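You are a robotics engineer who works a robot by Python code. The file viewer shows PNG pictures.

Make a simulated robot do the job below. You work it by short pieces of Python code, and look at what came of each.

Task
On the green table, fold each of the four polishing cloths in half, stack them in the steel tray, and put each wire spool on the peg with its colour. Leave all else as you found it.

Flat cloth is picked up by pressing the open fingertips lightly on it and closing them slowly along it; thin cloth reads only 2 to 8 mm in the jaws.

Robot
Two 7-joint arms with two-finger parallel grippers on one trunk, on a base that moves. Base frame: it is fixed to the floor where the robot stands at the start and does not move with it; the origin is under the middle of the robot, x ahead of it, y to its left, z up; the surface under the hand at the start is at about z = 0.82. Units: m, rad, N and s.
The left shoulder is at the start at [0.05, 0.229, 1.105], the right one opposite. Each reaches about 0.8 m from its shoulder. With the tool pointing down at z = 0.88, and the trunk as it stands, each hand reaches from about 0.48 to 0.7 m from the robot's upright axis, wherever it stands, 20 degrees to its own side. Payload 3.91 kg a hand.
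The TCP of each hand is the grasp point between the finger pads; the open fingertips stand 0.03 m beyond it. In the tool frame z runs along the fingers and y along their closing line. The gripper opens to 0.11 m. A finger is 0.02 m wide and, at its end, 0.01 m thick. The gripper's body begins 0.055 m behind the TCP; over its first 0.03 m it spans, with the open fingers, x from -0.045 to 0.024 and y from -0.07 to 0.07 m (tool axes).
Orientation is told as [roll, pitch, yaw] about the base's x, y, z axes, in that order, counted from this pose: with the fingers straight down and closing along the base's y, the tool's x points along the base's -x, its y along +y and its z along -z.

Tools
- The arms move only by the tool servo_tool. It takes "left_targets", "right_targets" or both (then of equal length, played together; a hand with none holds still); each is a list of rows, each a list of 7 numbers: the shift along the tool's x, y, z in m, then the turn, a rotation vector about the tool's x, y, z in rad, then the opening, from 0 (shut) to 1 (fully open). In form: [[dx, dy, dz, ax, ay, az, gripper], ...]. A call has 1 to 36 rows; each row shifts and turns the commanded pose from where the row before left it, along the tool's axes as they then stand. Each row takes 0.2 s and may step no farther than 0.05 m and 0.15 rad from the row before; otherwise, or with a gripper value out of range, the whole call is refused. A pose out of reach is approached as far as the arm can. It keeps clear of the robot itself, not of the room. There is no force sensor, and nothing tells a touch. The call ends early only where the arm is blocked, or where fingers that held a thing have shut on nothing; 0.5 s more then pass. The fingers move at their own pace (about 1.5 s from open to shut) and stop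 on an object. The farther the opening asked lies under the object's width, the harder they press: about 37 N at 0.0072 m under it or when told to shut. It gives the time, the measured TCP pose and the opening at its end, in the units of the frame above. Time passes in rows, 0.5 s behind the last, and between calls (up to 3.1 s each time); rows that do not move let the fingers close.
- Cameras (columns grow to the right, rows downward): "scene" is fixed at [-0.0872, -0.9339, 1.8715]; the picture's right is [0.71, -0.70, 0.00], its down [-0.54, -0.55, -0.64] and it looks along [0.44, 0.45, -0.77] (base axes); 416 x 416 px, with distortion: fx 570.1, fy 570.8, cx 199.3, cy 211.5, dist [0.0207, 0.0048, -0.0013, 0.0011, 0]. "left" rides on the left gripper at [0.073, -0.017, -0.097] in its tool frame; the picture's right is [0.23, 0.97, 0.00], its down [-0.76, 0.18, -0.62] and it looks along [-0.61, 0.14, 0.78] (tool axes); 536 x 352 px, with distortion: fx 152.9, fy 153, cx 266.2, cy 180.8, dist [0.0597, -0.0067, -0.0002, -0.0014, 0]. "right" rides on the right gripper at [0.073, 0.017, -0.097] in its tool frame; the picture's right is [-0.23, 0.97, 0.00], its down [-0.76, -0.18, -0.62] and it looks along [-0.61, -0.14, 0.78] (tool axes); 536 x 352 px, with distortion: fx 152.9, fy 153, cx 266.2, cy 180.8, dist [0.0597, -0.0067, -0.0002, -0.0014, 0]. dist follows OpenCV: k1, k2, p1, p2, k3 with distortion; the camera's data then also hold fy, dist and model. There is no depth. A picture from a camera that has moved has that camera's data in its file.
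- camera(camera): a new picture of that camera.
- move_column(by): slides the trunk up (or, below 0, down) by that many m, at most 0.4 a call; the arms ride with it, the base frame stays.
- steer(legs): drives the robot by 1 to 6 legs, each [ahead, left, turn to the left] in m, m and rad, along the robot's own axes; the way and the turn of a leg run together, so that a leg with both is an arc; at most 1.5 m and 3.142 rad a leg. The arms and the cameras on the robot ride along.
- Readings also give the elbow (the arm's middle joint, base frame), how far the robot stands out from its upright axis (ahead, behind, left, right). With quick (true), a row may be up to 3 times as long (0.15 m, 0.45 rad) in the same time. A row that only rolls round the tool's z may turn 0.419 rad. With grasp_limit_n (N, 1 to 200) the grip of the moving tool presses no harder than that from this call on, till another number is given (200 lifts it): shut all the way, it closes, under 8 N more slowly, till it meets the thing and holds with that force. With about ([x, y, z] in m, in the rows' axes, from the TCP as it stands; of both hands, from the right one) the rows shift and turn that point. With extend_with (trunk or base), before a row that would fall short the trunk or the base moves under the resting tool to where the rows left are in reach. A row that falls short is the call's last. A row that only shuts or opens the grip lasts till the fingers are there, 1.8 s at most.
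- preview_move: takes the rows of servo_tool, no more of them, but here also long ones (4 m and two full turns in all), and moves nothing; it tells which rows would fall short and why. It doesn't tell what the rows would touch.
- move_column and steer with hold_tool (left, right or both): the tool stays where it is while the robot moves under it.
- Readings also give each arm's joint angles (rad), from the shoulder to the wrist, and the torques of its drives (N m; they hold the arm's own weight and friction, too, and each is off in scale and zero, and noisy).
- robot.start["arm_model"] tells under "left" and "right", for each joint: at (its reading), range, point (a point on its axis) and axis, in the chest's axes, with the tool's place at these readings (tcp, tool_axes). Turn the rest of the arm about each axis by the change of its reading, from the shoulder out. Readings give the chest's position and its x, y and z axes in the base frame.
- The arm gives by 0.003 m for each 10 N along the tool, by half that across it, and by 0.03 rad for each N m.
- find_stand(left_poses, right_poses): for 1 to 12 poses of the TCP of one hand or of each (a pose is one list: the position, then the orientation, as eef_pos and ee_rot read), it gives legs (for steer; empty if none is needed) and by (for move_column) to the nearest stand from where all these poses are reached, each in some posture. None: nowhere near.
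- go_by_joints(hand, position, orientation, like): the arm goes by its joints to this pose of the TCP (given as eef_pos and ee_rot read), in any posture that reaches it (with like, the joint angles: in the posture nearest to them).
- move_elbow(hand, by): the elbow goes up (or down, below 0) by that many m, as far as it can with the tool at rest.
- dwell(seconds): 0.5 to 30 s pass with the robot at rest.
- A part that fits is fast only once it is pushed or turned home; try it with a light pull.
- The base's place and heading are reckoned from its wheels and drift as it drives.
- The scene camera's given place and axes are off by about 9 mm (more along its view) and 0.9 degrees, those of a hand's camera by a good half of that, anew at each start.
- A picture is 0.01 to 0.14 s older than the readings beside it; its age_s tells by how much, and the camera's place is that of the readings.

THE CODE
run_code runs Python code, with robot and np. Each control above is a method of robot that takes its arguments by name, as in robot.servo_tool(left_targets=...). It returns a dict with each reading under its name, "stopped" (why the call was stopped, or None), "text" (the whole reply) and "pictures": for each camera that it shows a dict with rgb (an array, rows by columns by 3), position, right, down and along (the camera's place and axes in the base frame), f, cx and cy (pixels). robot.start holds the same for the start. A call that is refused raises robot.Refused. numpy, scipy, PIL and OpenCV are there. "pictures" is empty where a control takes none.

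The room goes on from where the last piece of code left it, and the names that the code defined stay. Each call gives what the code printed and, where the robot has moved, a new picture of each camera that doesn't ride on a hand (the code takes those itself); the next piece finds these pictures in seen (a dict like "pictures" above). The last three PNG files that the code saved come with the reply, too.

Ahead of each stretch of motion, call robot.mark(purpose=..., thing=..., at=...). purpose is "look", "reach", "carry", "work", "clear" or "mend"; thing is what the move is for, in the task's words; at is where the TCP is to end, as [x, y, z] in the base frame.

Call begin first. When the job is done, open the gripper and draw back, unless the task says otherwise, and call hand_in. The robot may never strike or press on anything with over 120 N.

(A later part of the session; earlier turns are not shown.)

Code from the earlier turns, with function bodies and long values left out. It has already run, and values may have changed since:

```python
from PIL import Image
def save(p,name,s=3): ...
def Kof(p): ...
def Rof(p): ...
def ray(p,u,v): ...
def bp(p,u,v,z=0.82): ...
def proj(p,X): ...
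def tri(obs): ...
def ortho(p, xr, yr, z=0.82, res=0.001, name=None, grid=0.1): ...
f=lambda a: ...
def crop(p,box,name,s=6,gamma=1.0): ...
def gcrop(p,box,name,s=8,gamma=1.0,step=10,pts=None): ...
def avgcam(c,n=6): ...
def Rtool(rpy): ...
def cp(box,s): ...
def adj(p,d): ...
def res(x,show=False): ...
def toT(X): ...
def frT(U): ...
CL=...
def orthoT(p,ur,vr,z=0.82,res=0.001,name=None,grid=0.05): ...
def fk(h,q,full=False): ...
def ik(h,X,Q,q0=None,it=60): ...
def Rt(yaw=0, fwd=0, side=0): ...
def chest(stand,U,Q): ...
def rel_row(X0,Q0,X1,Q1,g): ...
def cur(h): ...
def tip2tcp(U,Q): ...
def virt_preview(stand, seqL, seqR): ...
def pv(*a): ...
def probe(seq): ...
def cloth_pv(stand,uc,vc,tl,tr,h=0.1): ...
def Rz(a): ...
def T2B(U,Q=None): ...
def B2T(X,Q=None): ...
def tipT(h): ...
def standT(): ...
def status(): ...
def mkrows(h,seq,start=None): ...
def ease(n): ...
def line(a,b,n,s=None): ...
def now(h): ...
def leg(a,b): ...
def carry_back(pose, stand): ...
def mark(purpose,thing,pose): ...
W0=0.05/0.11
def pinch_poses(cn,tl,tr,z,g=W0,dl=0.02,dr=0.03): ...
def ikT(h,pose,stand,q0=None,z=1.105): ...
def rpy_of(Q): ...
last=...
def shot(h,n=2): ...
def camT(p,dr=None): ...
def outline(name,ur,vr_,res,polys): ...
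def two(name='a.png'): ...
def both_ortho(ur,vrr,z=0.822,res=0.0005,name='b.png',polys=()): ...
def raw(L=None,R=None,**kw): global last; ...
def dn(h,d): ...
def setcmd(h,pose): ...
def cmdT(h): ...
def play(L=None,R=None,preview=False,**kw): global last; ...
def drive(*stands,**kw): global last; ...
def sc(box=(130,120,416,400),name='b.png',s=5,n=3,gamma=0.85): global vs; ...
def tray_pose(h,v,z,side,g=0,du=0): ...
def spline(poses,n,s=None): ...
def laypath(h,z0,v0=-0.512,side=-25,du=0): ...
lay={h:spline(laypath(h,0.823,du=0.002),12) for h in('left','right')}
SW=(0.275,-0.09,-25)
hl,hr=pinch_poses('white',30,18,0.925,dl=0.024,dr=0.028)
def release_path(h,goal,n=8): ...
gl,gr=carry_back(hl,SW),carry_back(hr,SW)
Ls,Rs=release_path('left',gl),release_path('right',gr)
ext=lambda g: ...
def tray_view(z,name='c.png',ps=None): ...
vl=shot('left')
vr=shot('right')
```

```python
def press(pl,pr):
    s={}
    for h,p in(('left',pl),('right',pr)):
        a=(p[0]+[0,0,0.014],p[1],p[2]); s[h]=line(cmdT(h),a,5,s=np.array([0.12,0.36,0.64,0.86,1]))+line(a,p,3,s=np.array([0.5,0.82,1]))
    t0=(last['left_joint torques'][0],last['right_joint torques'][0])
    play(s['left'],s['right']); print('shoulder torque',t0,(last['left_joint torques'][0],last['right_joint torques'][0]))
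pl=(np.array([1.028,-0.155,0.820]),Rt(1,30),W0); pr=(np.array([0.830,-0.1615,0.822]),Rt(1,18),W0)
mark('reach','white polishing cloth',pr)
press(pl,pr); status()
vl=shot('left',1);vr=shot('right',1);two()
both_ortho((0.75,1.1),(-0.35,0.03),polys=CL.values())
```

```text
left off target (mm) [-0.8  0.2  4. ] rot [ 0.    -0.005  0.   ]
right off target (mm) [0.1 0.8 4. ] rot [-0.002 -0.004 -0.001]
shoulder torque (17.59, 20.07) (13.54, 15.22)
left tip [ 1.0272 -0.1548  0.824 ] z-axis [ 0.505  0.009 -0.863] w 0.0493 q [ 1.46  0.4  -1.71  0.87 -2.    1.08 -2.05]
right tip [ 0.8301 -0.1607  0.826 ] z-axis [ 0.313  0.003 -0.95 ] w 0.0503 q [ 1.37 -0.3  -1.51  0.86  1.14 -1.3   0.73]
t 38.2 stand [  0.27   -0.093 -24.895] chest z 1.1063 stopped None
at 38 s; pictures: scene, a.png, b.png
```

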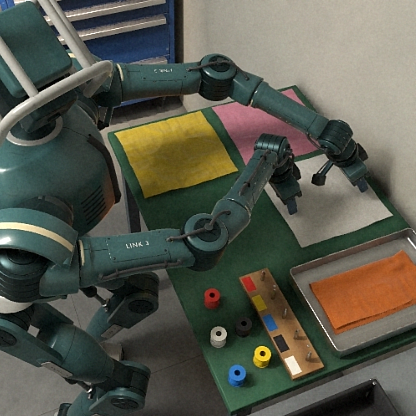

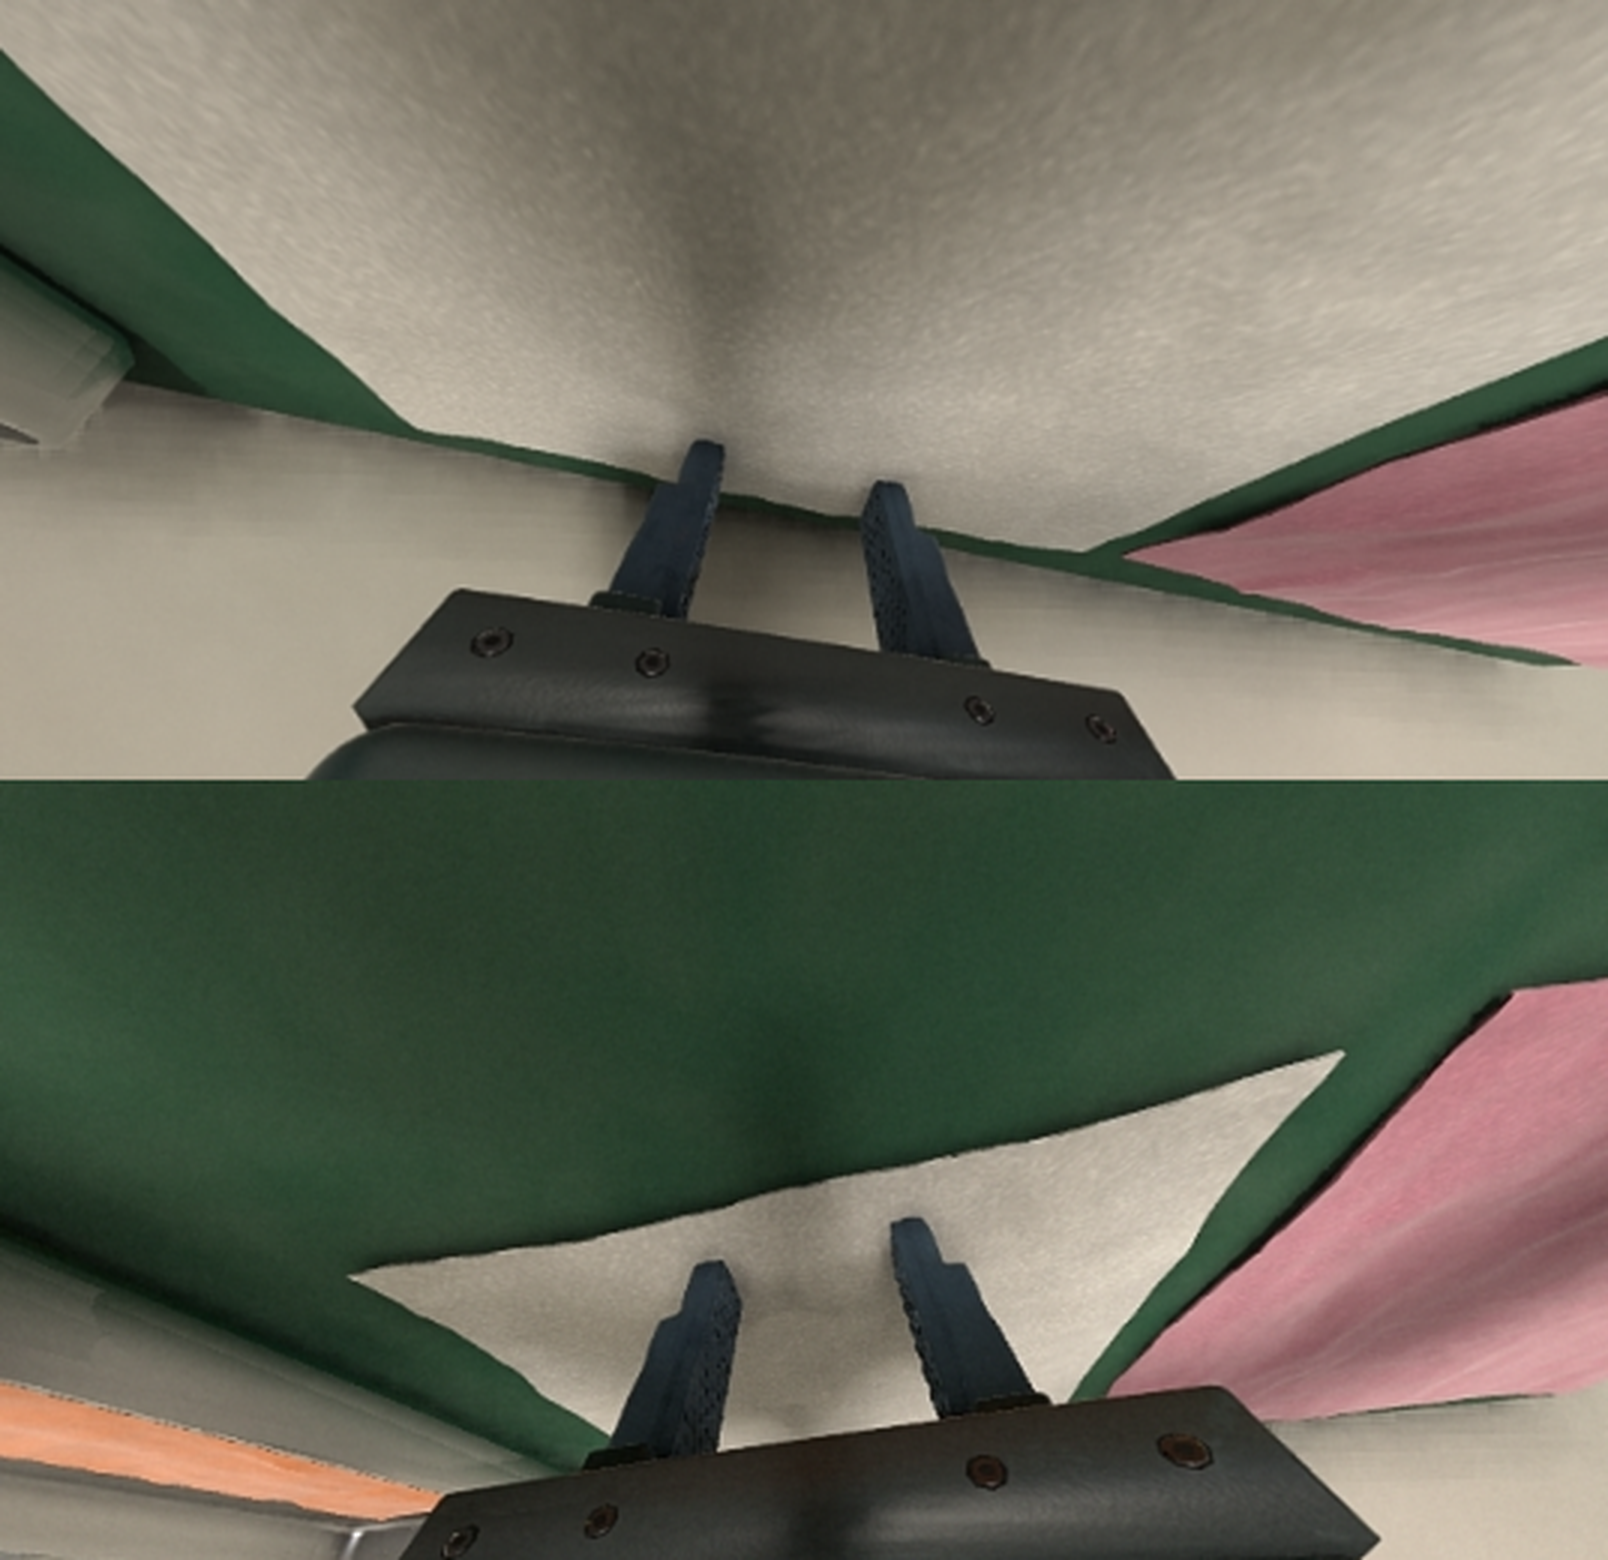

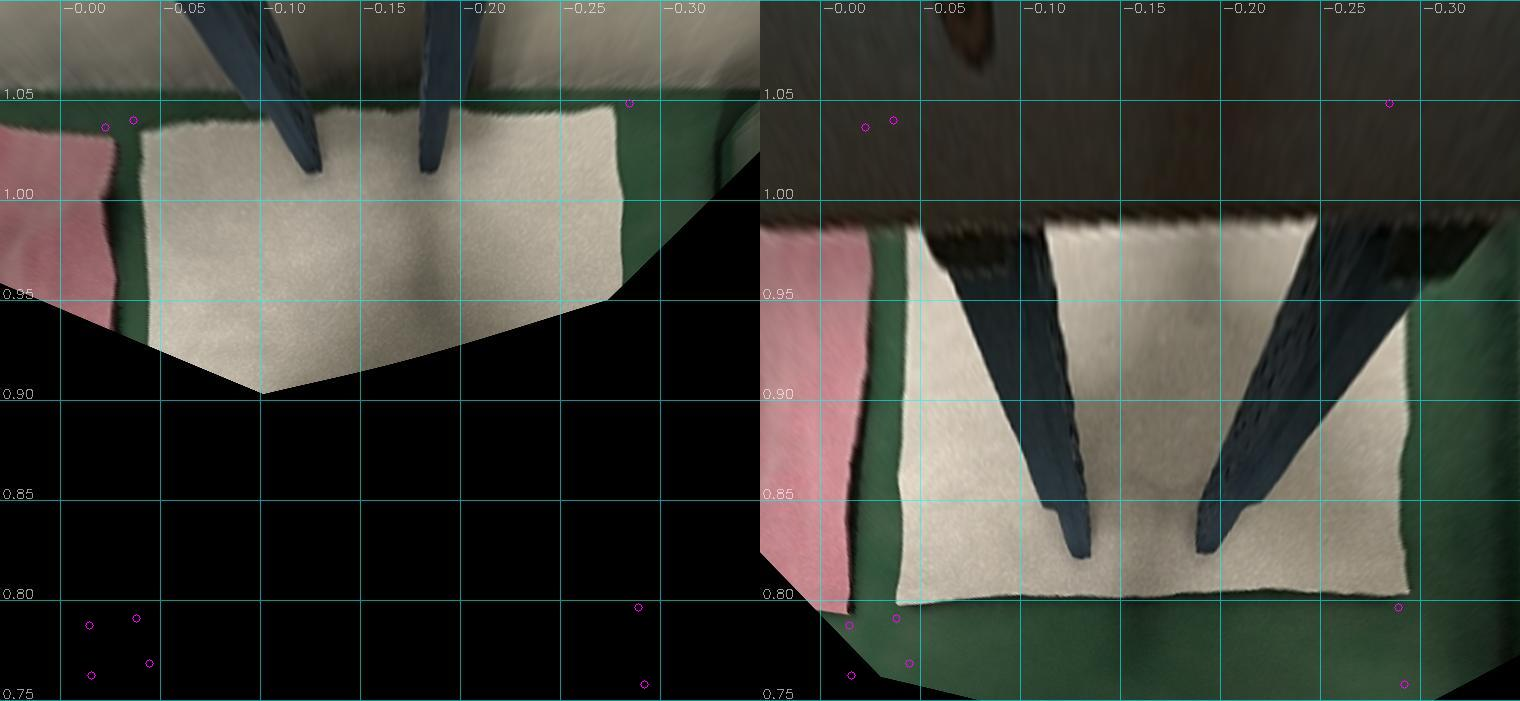

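```python
def close_slow():
    ws=[0.046,0.042,0.038,0.034,0.029,0.024,0.019,0.014,0.0]
    raw([[0,0,0,0,0,0,w/0.11] for w in ws],[[0,0,0,0,0,0,w/0.11] for w in ws])
mark('work','white polishing cloth',pr)
close_slow(); status()
vl=shot('left',1);vr=shot('right',1);two()
both_ortho((0.75,1.1),(-0.35,0.03),polys=CL.values())
```

```text
left tip [ 1.027  -0.1551  0.8239] z-axis [ 0.501  0.007 -0.865] w 0.0051 q [ 1.46  0.4  -1.7   0.87 -2.    1.08 -2.05]
right tip [ 0.8298 -0.1601  0.8261] z-axis [ 0.315  0.006 -0.949] w 0.0088 q [ 1.37 -0.29 -1.51  0.87  1.13 -1.3   0.74]
t 46.6 stand [  0.27   -0.093 -24.895] chest z 1.1062 stopped None
at 47 s; pictures: scene, a.png, b.png
```

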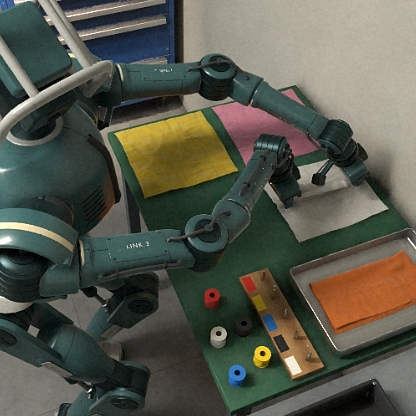

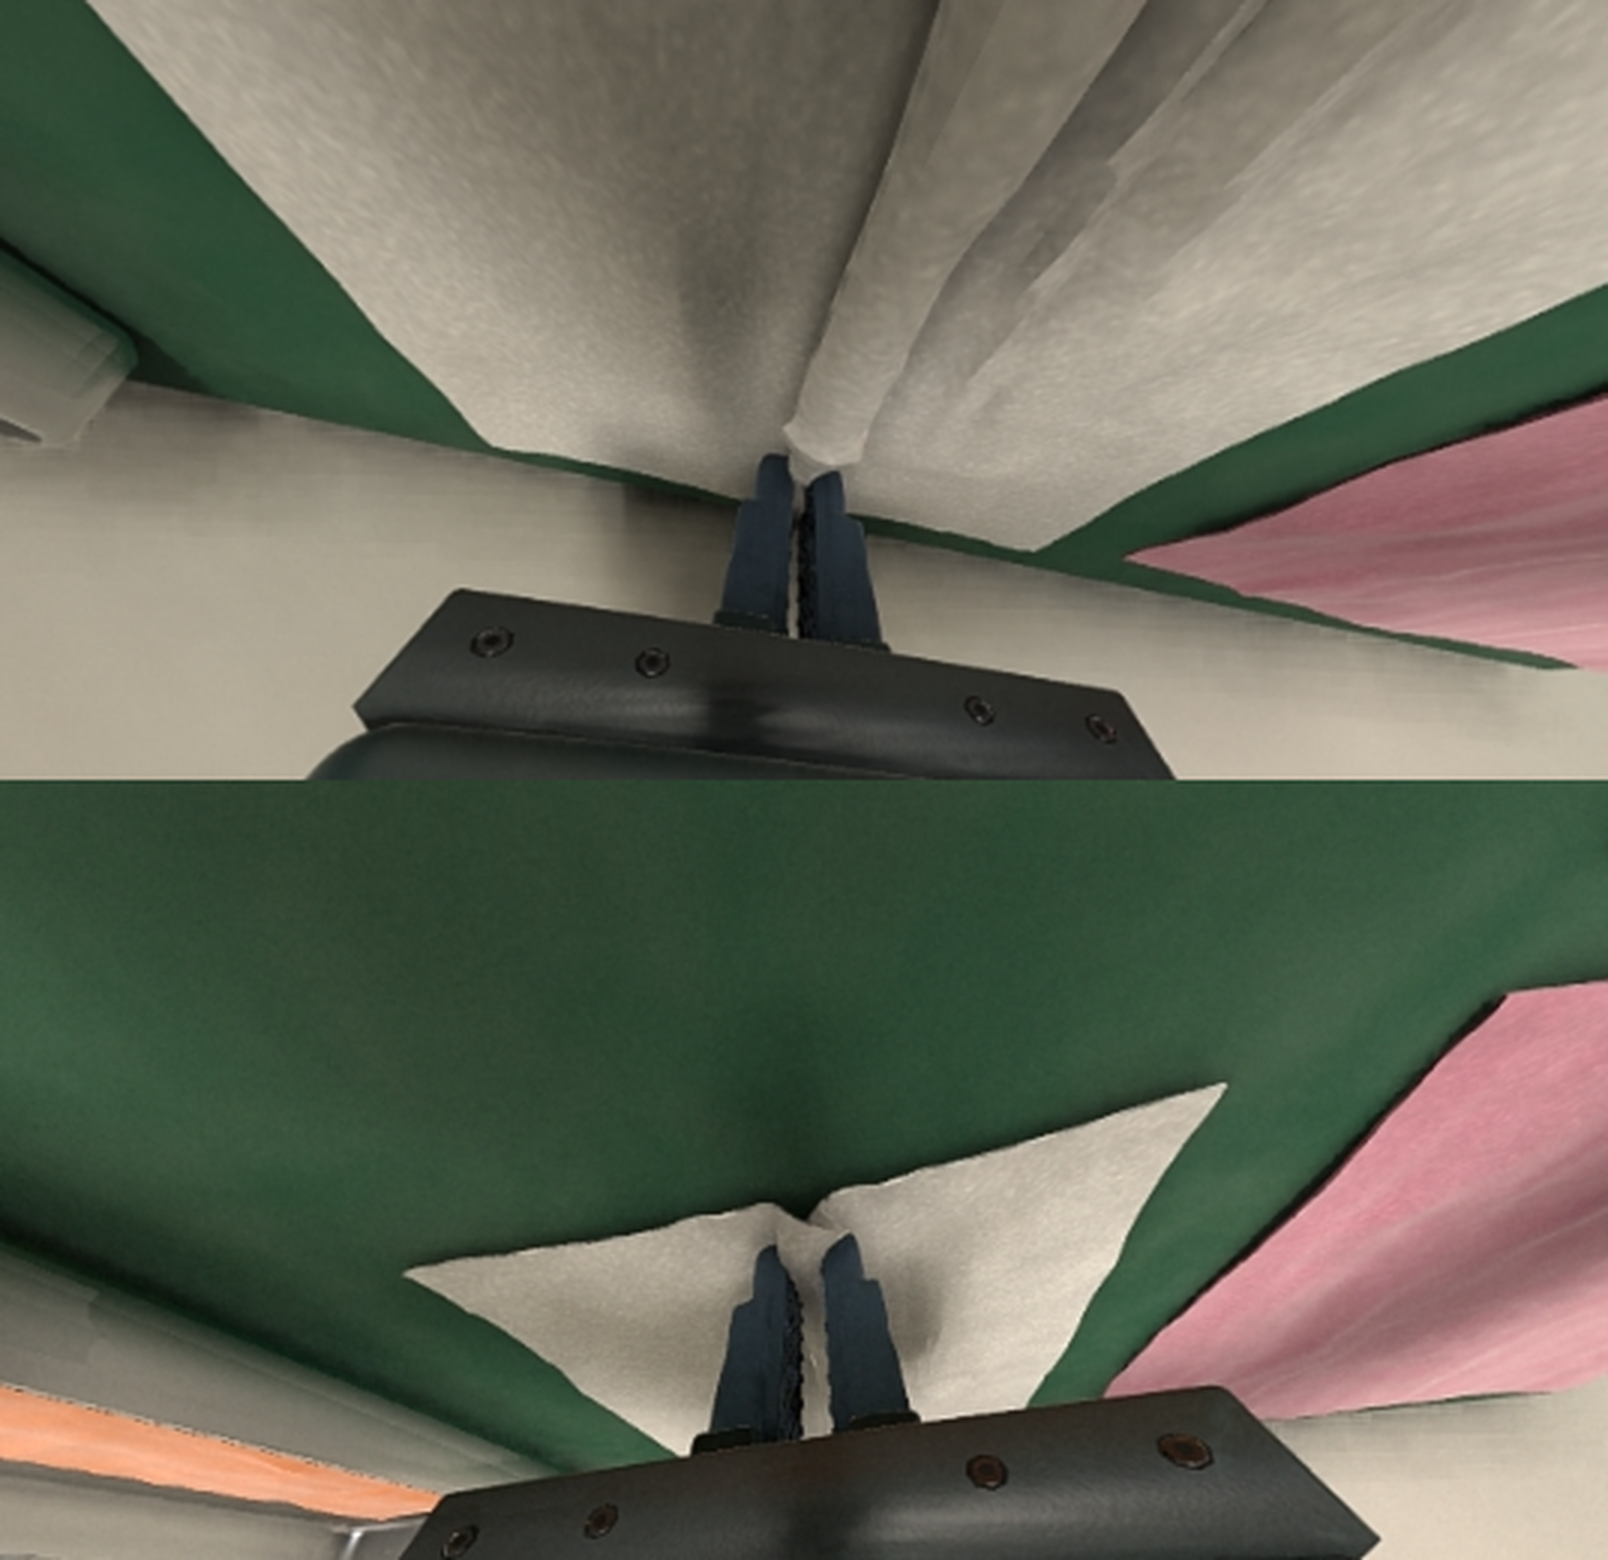

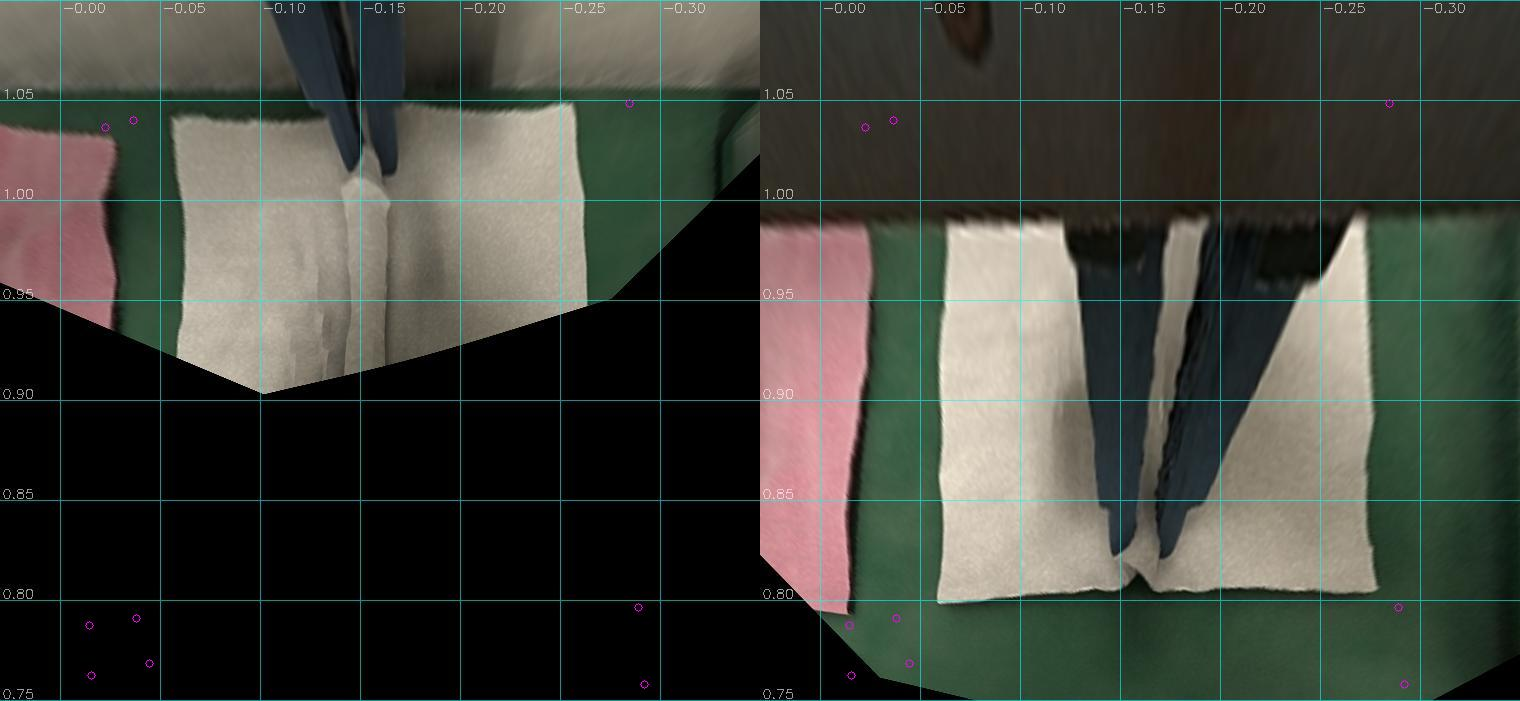

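```python
def lift(ul,ur_,n=11):
    s={}
    for h,p in(('left',ul),('right',ur_)):
        a=cmdT(h); m=(a[0]*[1,1,0]+[0,0,0.90]+0.12*(p[0]-a[0])*[1,1,0],a[1],0); s[h]=spline([a,m,p],n)
    play(s['left'],s['right'])
ul=(np.array([0.990,-0.197,0.995]),Rt(0,30,-8),0); ur_=(np.array([0.793,-0.20,0.995]),Rt(0,17,-8),0)
mark('work','white polishing cloth',ur_)
lift(ul,ur_); status()
vl=shot('left',1);vr=shot('right',1);two()
sc((216,130,416,330),s=6,n=1)
```

```text
left off target (mm) [-0.1  0.4  0.6] rot [-0.    -0.     0.002]
right off target (mm) [-0.3  0.4  0.3] rot [-0.001  0.003 -0.004]
left tip [ 0.9899 -0.1966  0.9956] z-axis [ 0.5   -0.119 -0.858] w 0.0024 q [ 1.72  0.46 -1.59  1.1  -1.88  1.32 -2.  ]
right tip [ 0.7927 -0.1996  0.9953] z-axis [ 0.289 -0.135 -0.948] w 0.0085 q [ 1.69 -0.18 -1.4   1.1   1.29 -1.66  0.79]
t 49.3 stand [  0.27   -0.093 -24.895] chest z 1.1064 stopped None
at 50 s; pictures: scene, a.png, b.png
```

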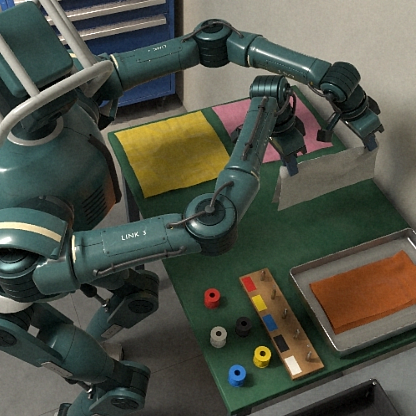

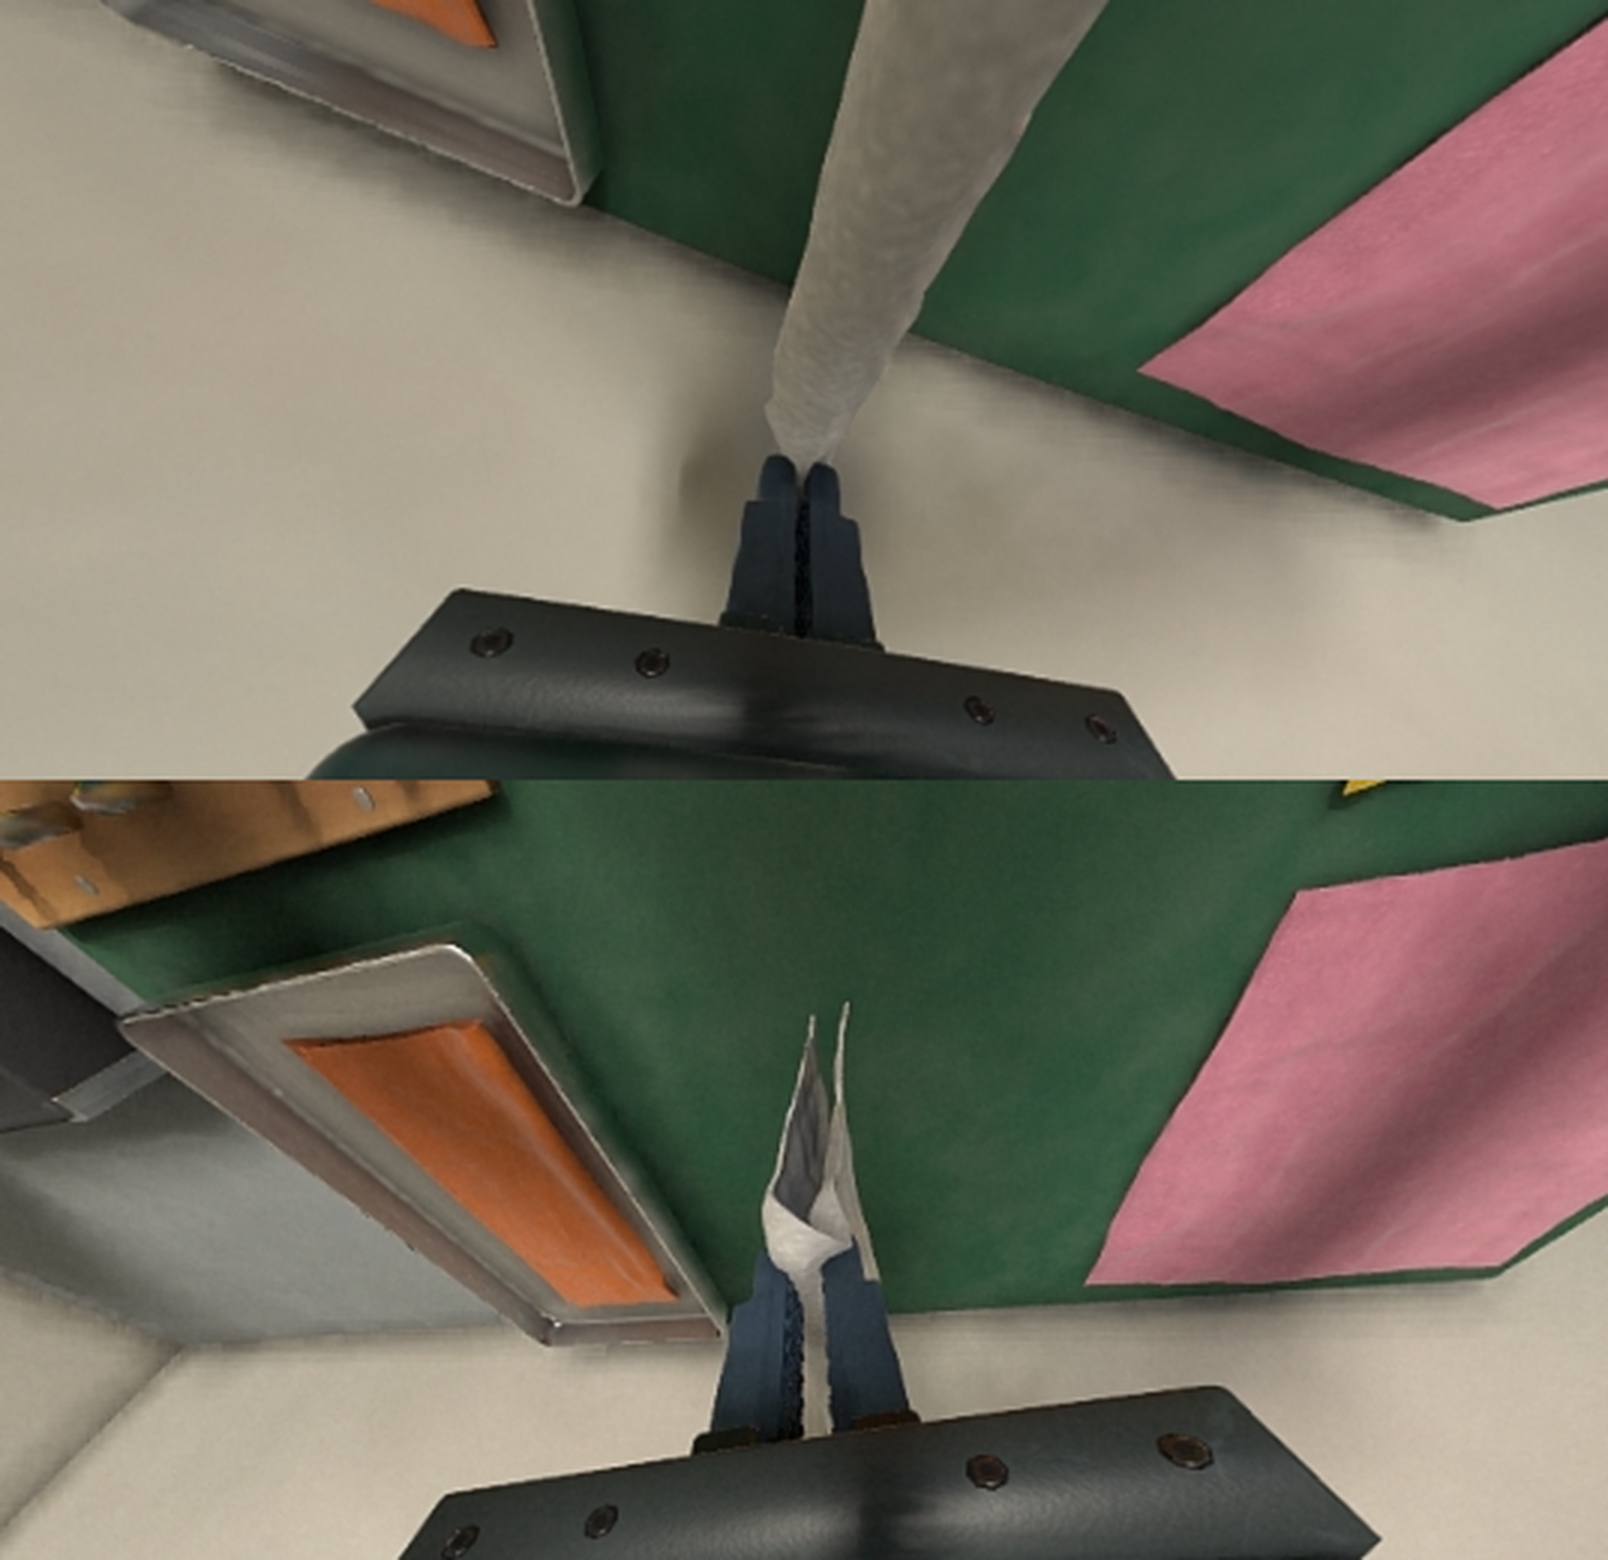

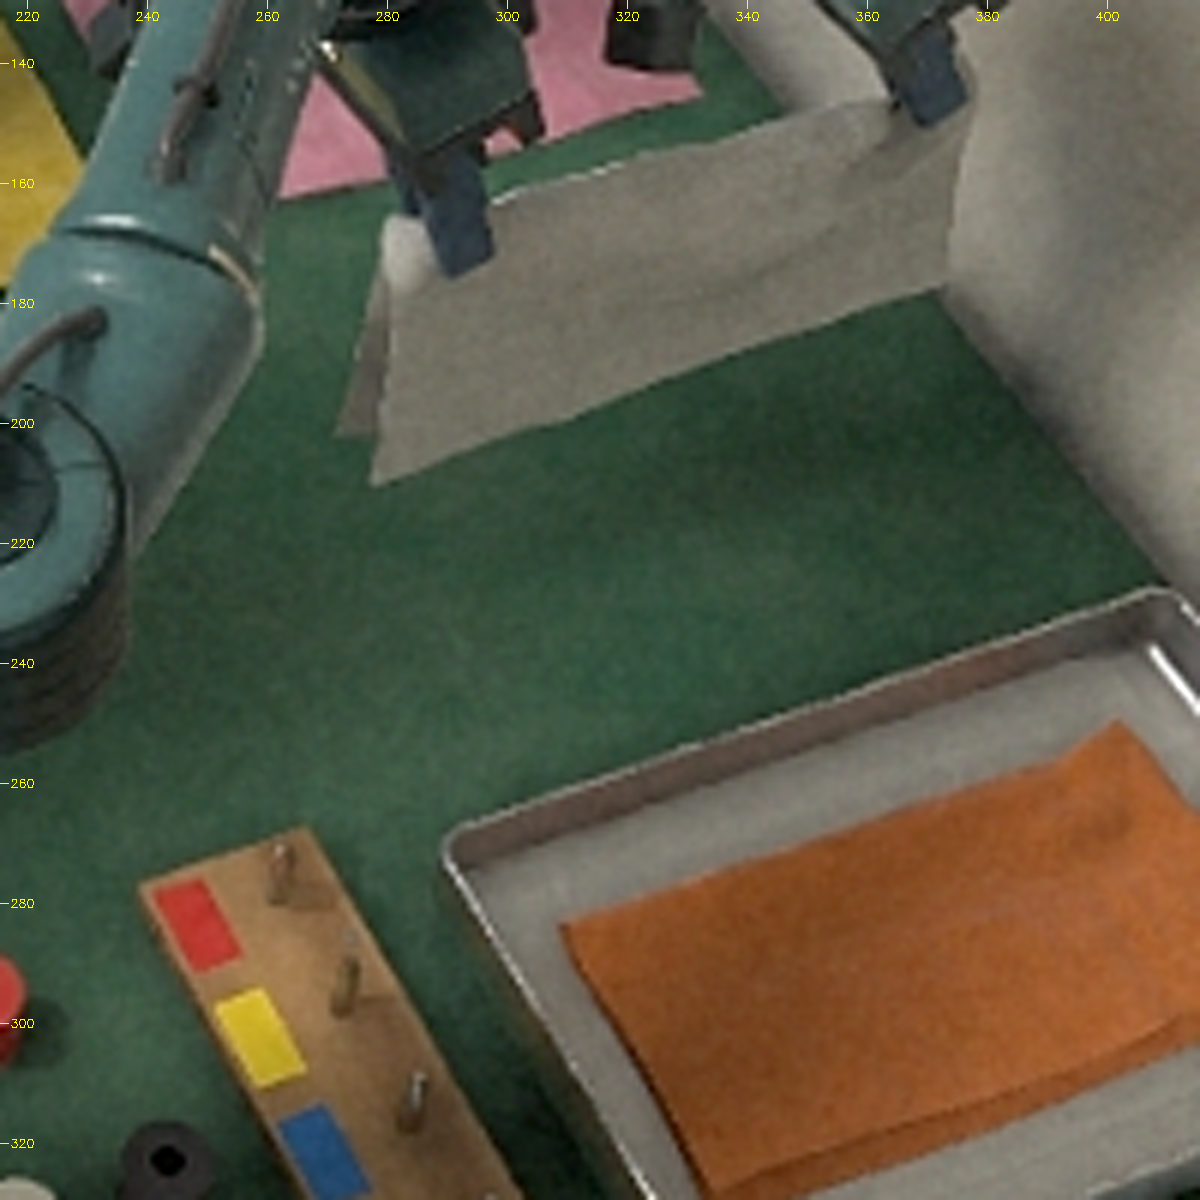

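```python
def tray_pose(h,v,z,side,g=0,du=0):
    return (np.array([0.990+du,v+0.004,z]),Rt(0,TL,side),g) if h=='left' else (np.array([0.990-SEP+du,v,z]),Rt(0,TR,side),g)
TL,TR,SEP=30,16,0.197
mark('carry','white polishing cloth',tray_pose('right',-0.40,0.85,-25))
drive((0.275,-0.23,-25)); status()
paths={h:spline([cmdT(h),tray_pose(h,-0.465,0.987,-20),tray_pose(h,-0.505,0.956,-25)],9) for h in('left','right')}
print(play(paths['left'],paths['right'],preview=True))
play(paths['left'],paths['right']); status()
vl=shot('left',1);vr=shot('right',1);two()
sc((236,180,416,380),s=7,n=1)
tray_view(0.854)
```

```text
left tip [ 0.9918 -0.3406  0.9954] z-axis [ 0.5   -0.122 -0.858] w 0.0024 q [ 1.72  0.47 -1.59  1.1  -1.88  1.32 -1.99]
right tip [ 0.7948 -0.343   0.9949] z-axis [ 0.288 -0.135 -0.948] w 0.0085 q [ 1.69 -0.18 -1.4   1.1   1.29 -1.66  0.79]
t 51.9 stand [  0.273  -0.231 -25.64 ] chest z 1.1065 stopped None
every row is in reach
left off target (mm) [-0.1 -0.  -0.2] rot [ 0.001 -0.003  0.001]
right off target (mm) [-0.5 -0.5  0.3] rot [-0.001  0.002  0.003]
left tip [ 0.9899 -0.501   0.9558] z-axis [ 0.502 -0.365 -0.784] w 0.0024 q [ 1.59  0.06 -1.51  0.6  -1.87  1.   -1.96]
right tip [ 0.7925 -0.5055  0.9563] z-axis [ 0.275 -0.406 -0.872] w 0.0085 q [ 1.66  0.09 -1.57  1.26  1.14 -1.67  0.63]
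t 54.3 stand [  0.273  -0.232 -25.64 ] chest z 1.1066 stopped None
at 54 s; pictures: scene, a.png, b.png, c.png
```

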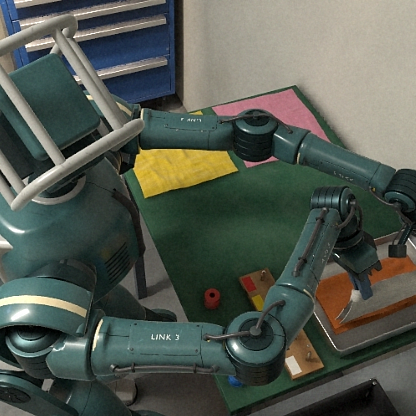

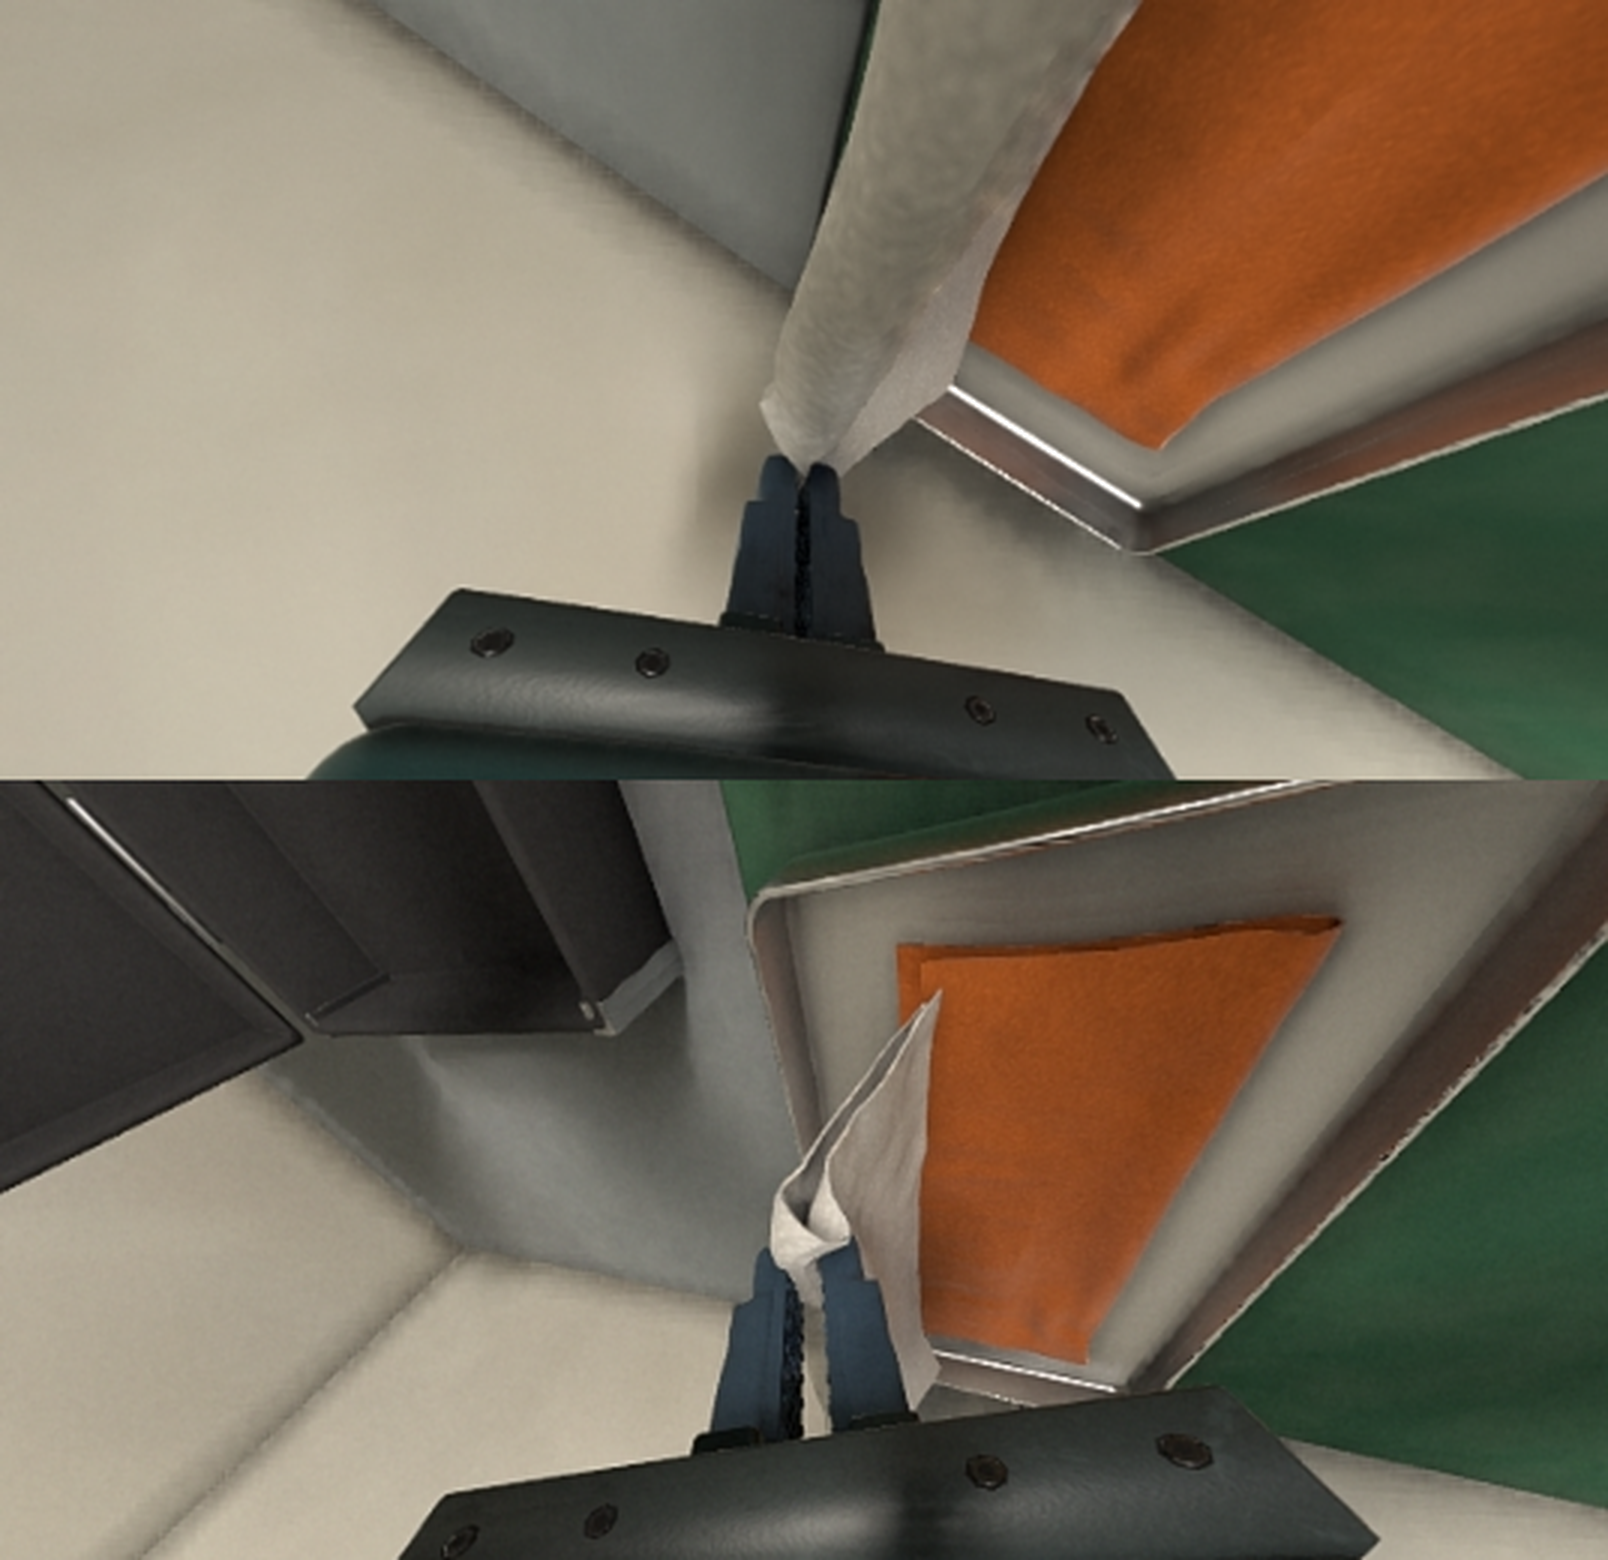

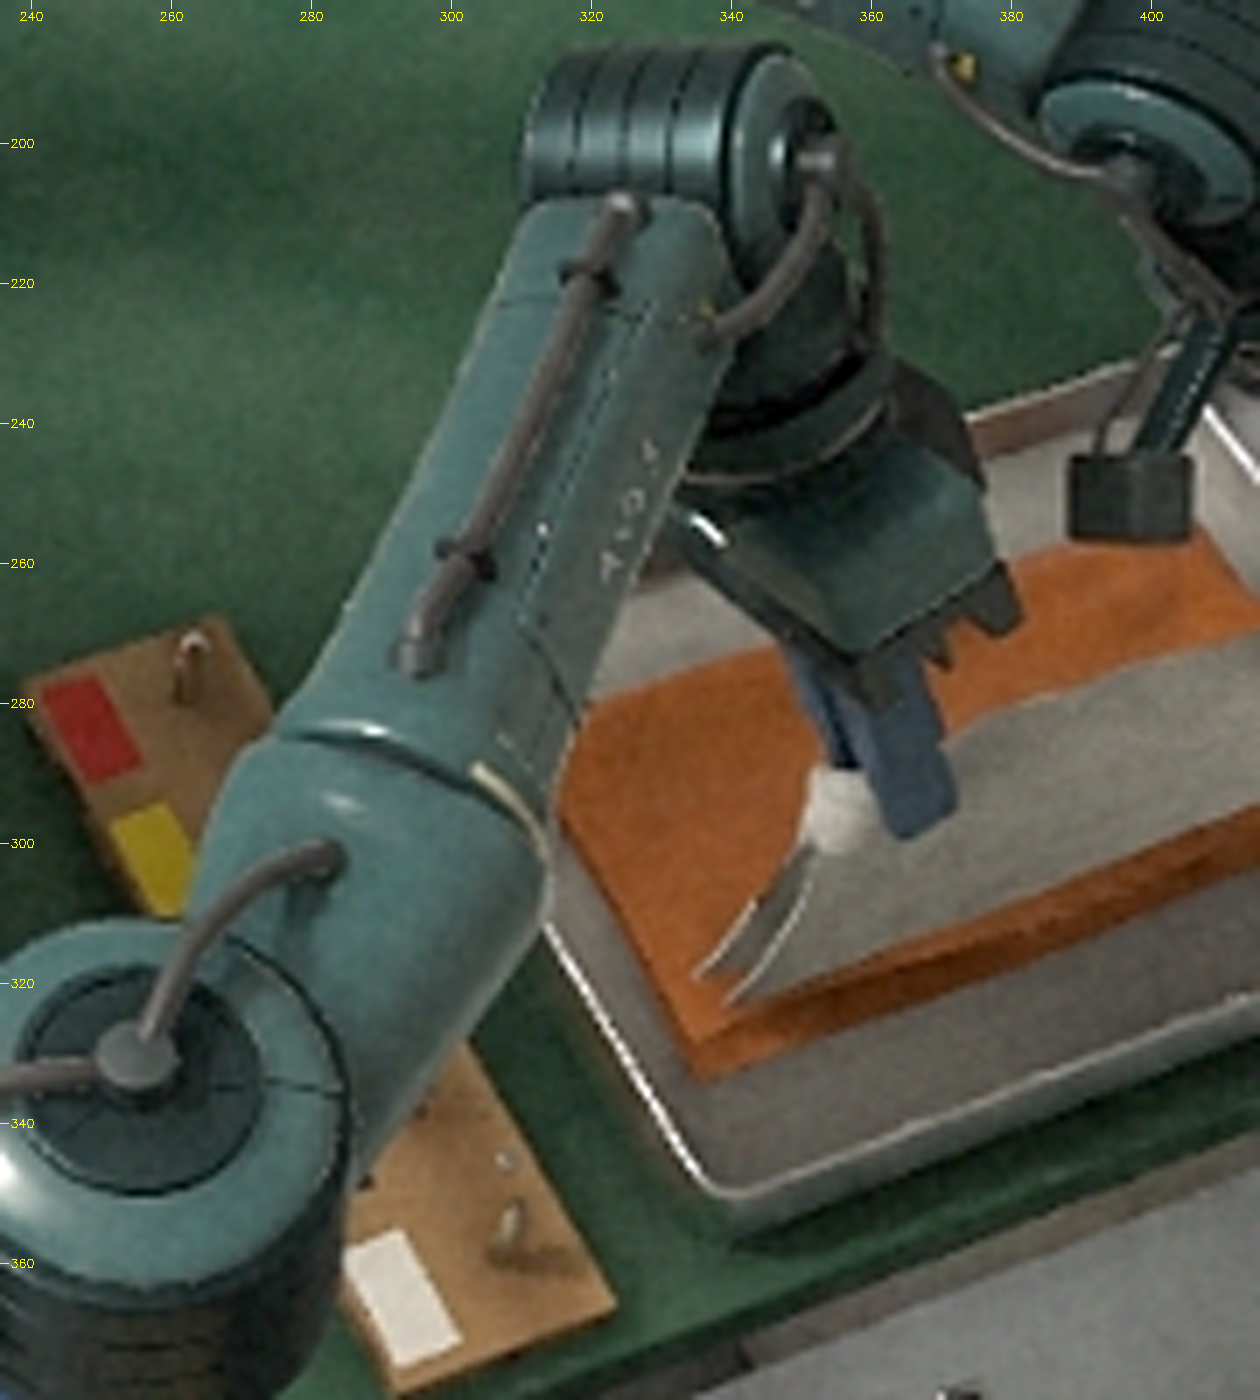

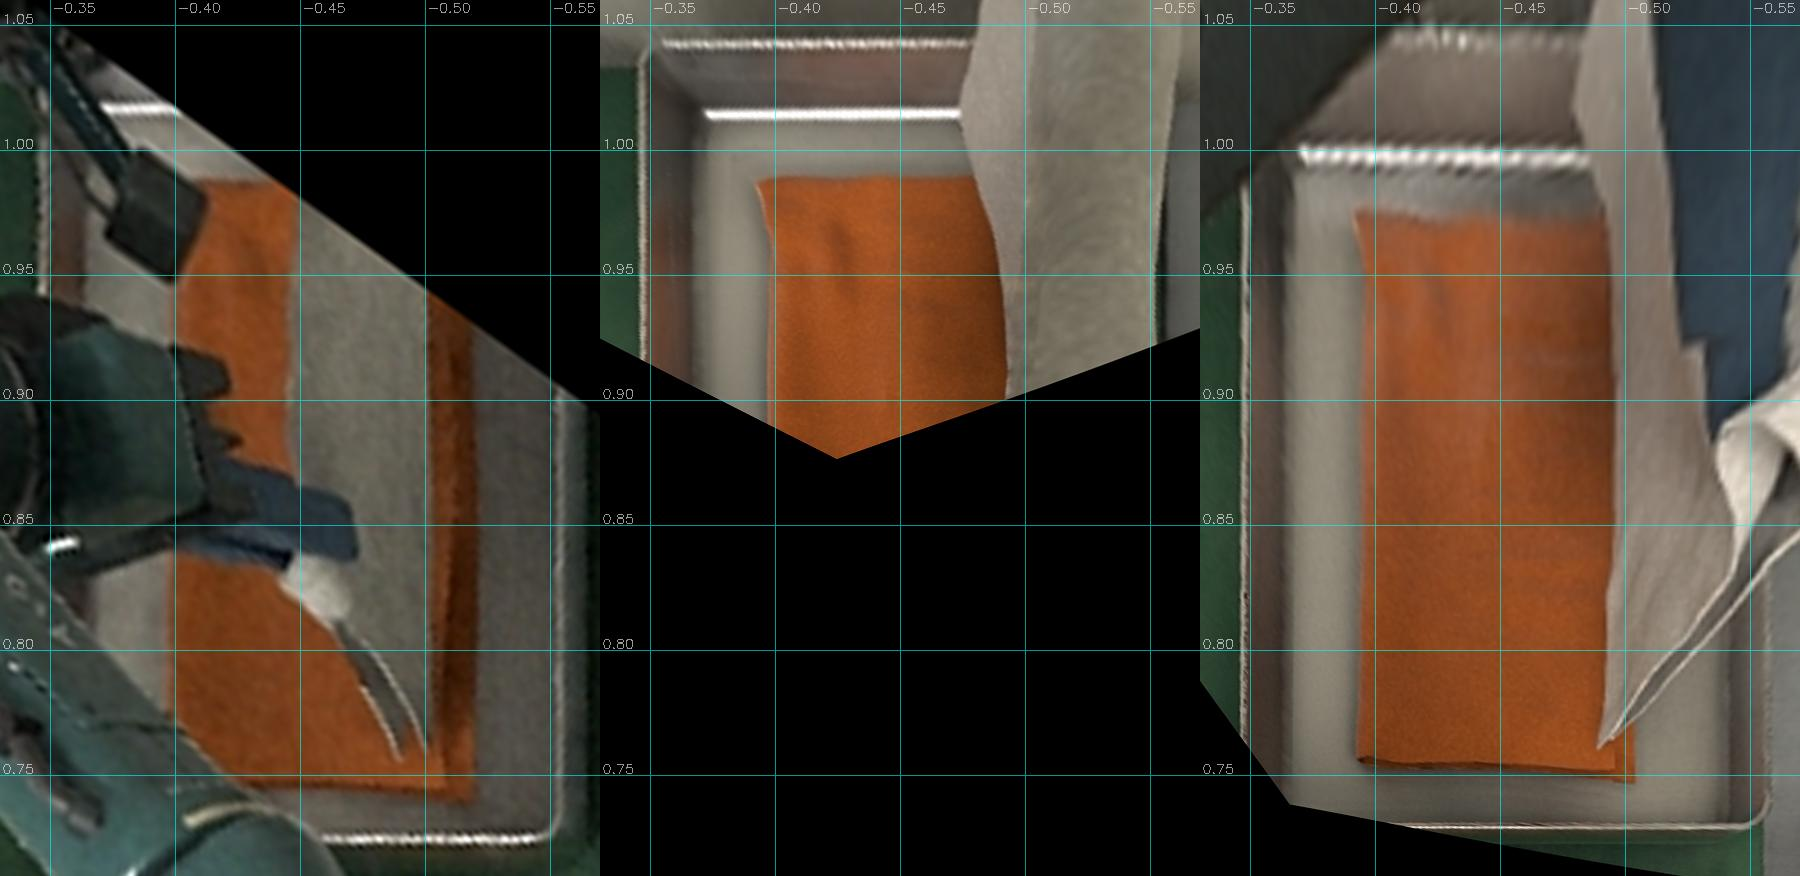

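```python
def lay_on(zs,v0,zend,first=None):
    pts=[(0,0.113),(0.014,0.100),(0.04,0.082),(0.067,0.058),(0.091,0.036)]
    return {h:spline([cmdT(h)]+(first(h) if first else [])+[tray_pose(h,v0+dv,max(zs+hh,zend+0.01),-25) for dv,hh in pts]+[tray_pose(h,v0+0.110,zend,-25)],13) for h in('left','right')}
lay=lay_on(0.828,-0.508,0.849)
play(lay['left'],lay['right']); status()
vl=shot('left',1);vr=shot('right',1);two()
sc((236,180,416,380),s=7,n=2)
```

```text
left off target (mm) [ 0.   0.2 -0.5] rot [ 0.    -0.001  0.   ]
right off target (mm) [-0.5 -0.5  0.1] rot [-0.003  0.004  0.   ]
left tip [ 0.99   -0.3938  0.8485] z-axis [ 0.501 -0.366 -0.785] w 0.0024 q [ 1.43  0.47 -1.6   1.11 -2.02  0.85 -1.77]
right tip [ 0.7925 -0.3985  0.8491] z-axis [ 0.272 -0.409 -0.871] w 0.0085 q [ 1.48 -0.18 -1.68  1.12  1.04 -1.6   0.82]
t 57.5 stand [  0.273  -0.232 -25.64 ] chest z 1.1059 stopped None
at 57 s; pictures: scene, a.png, b.png
```

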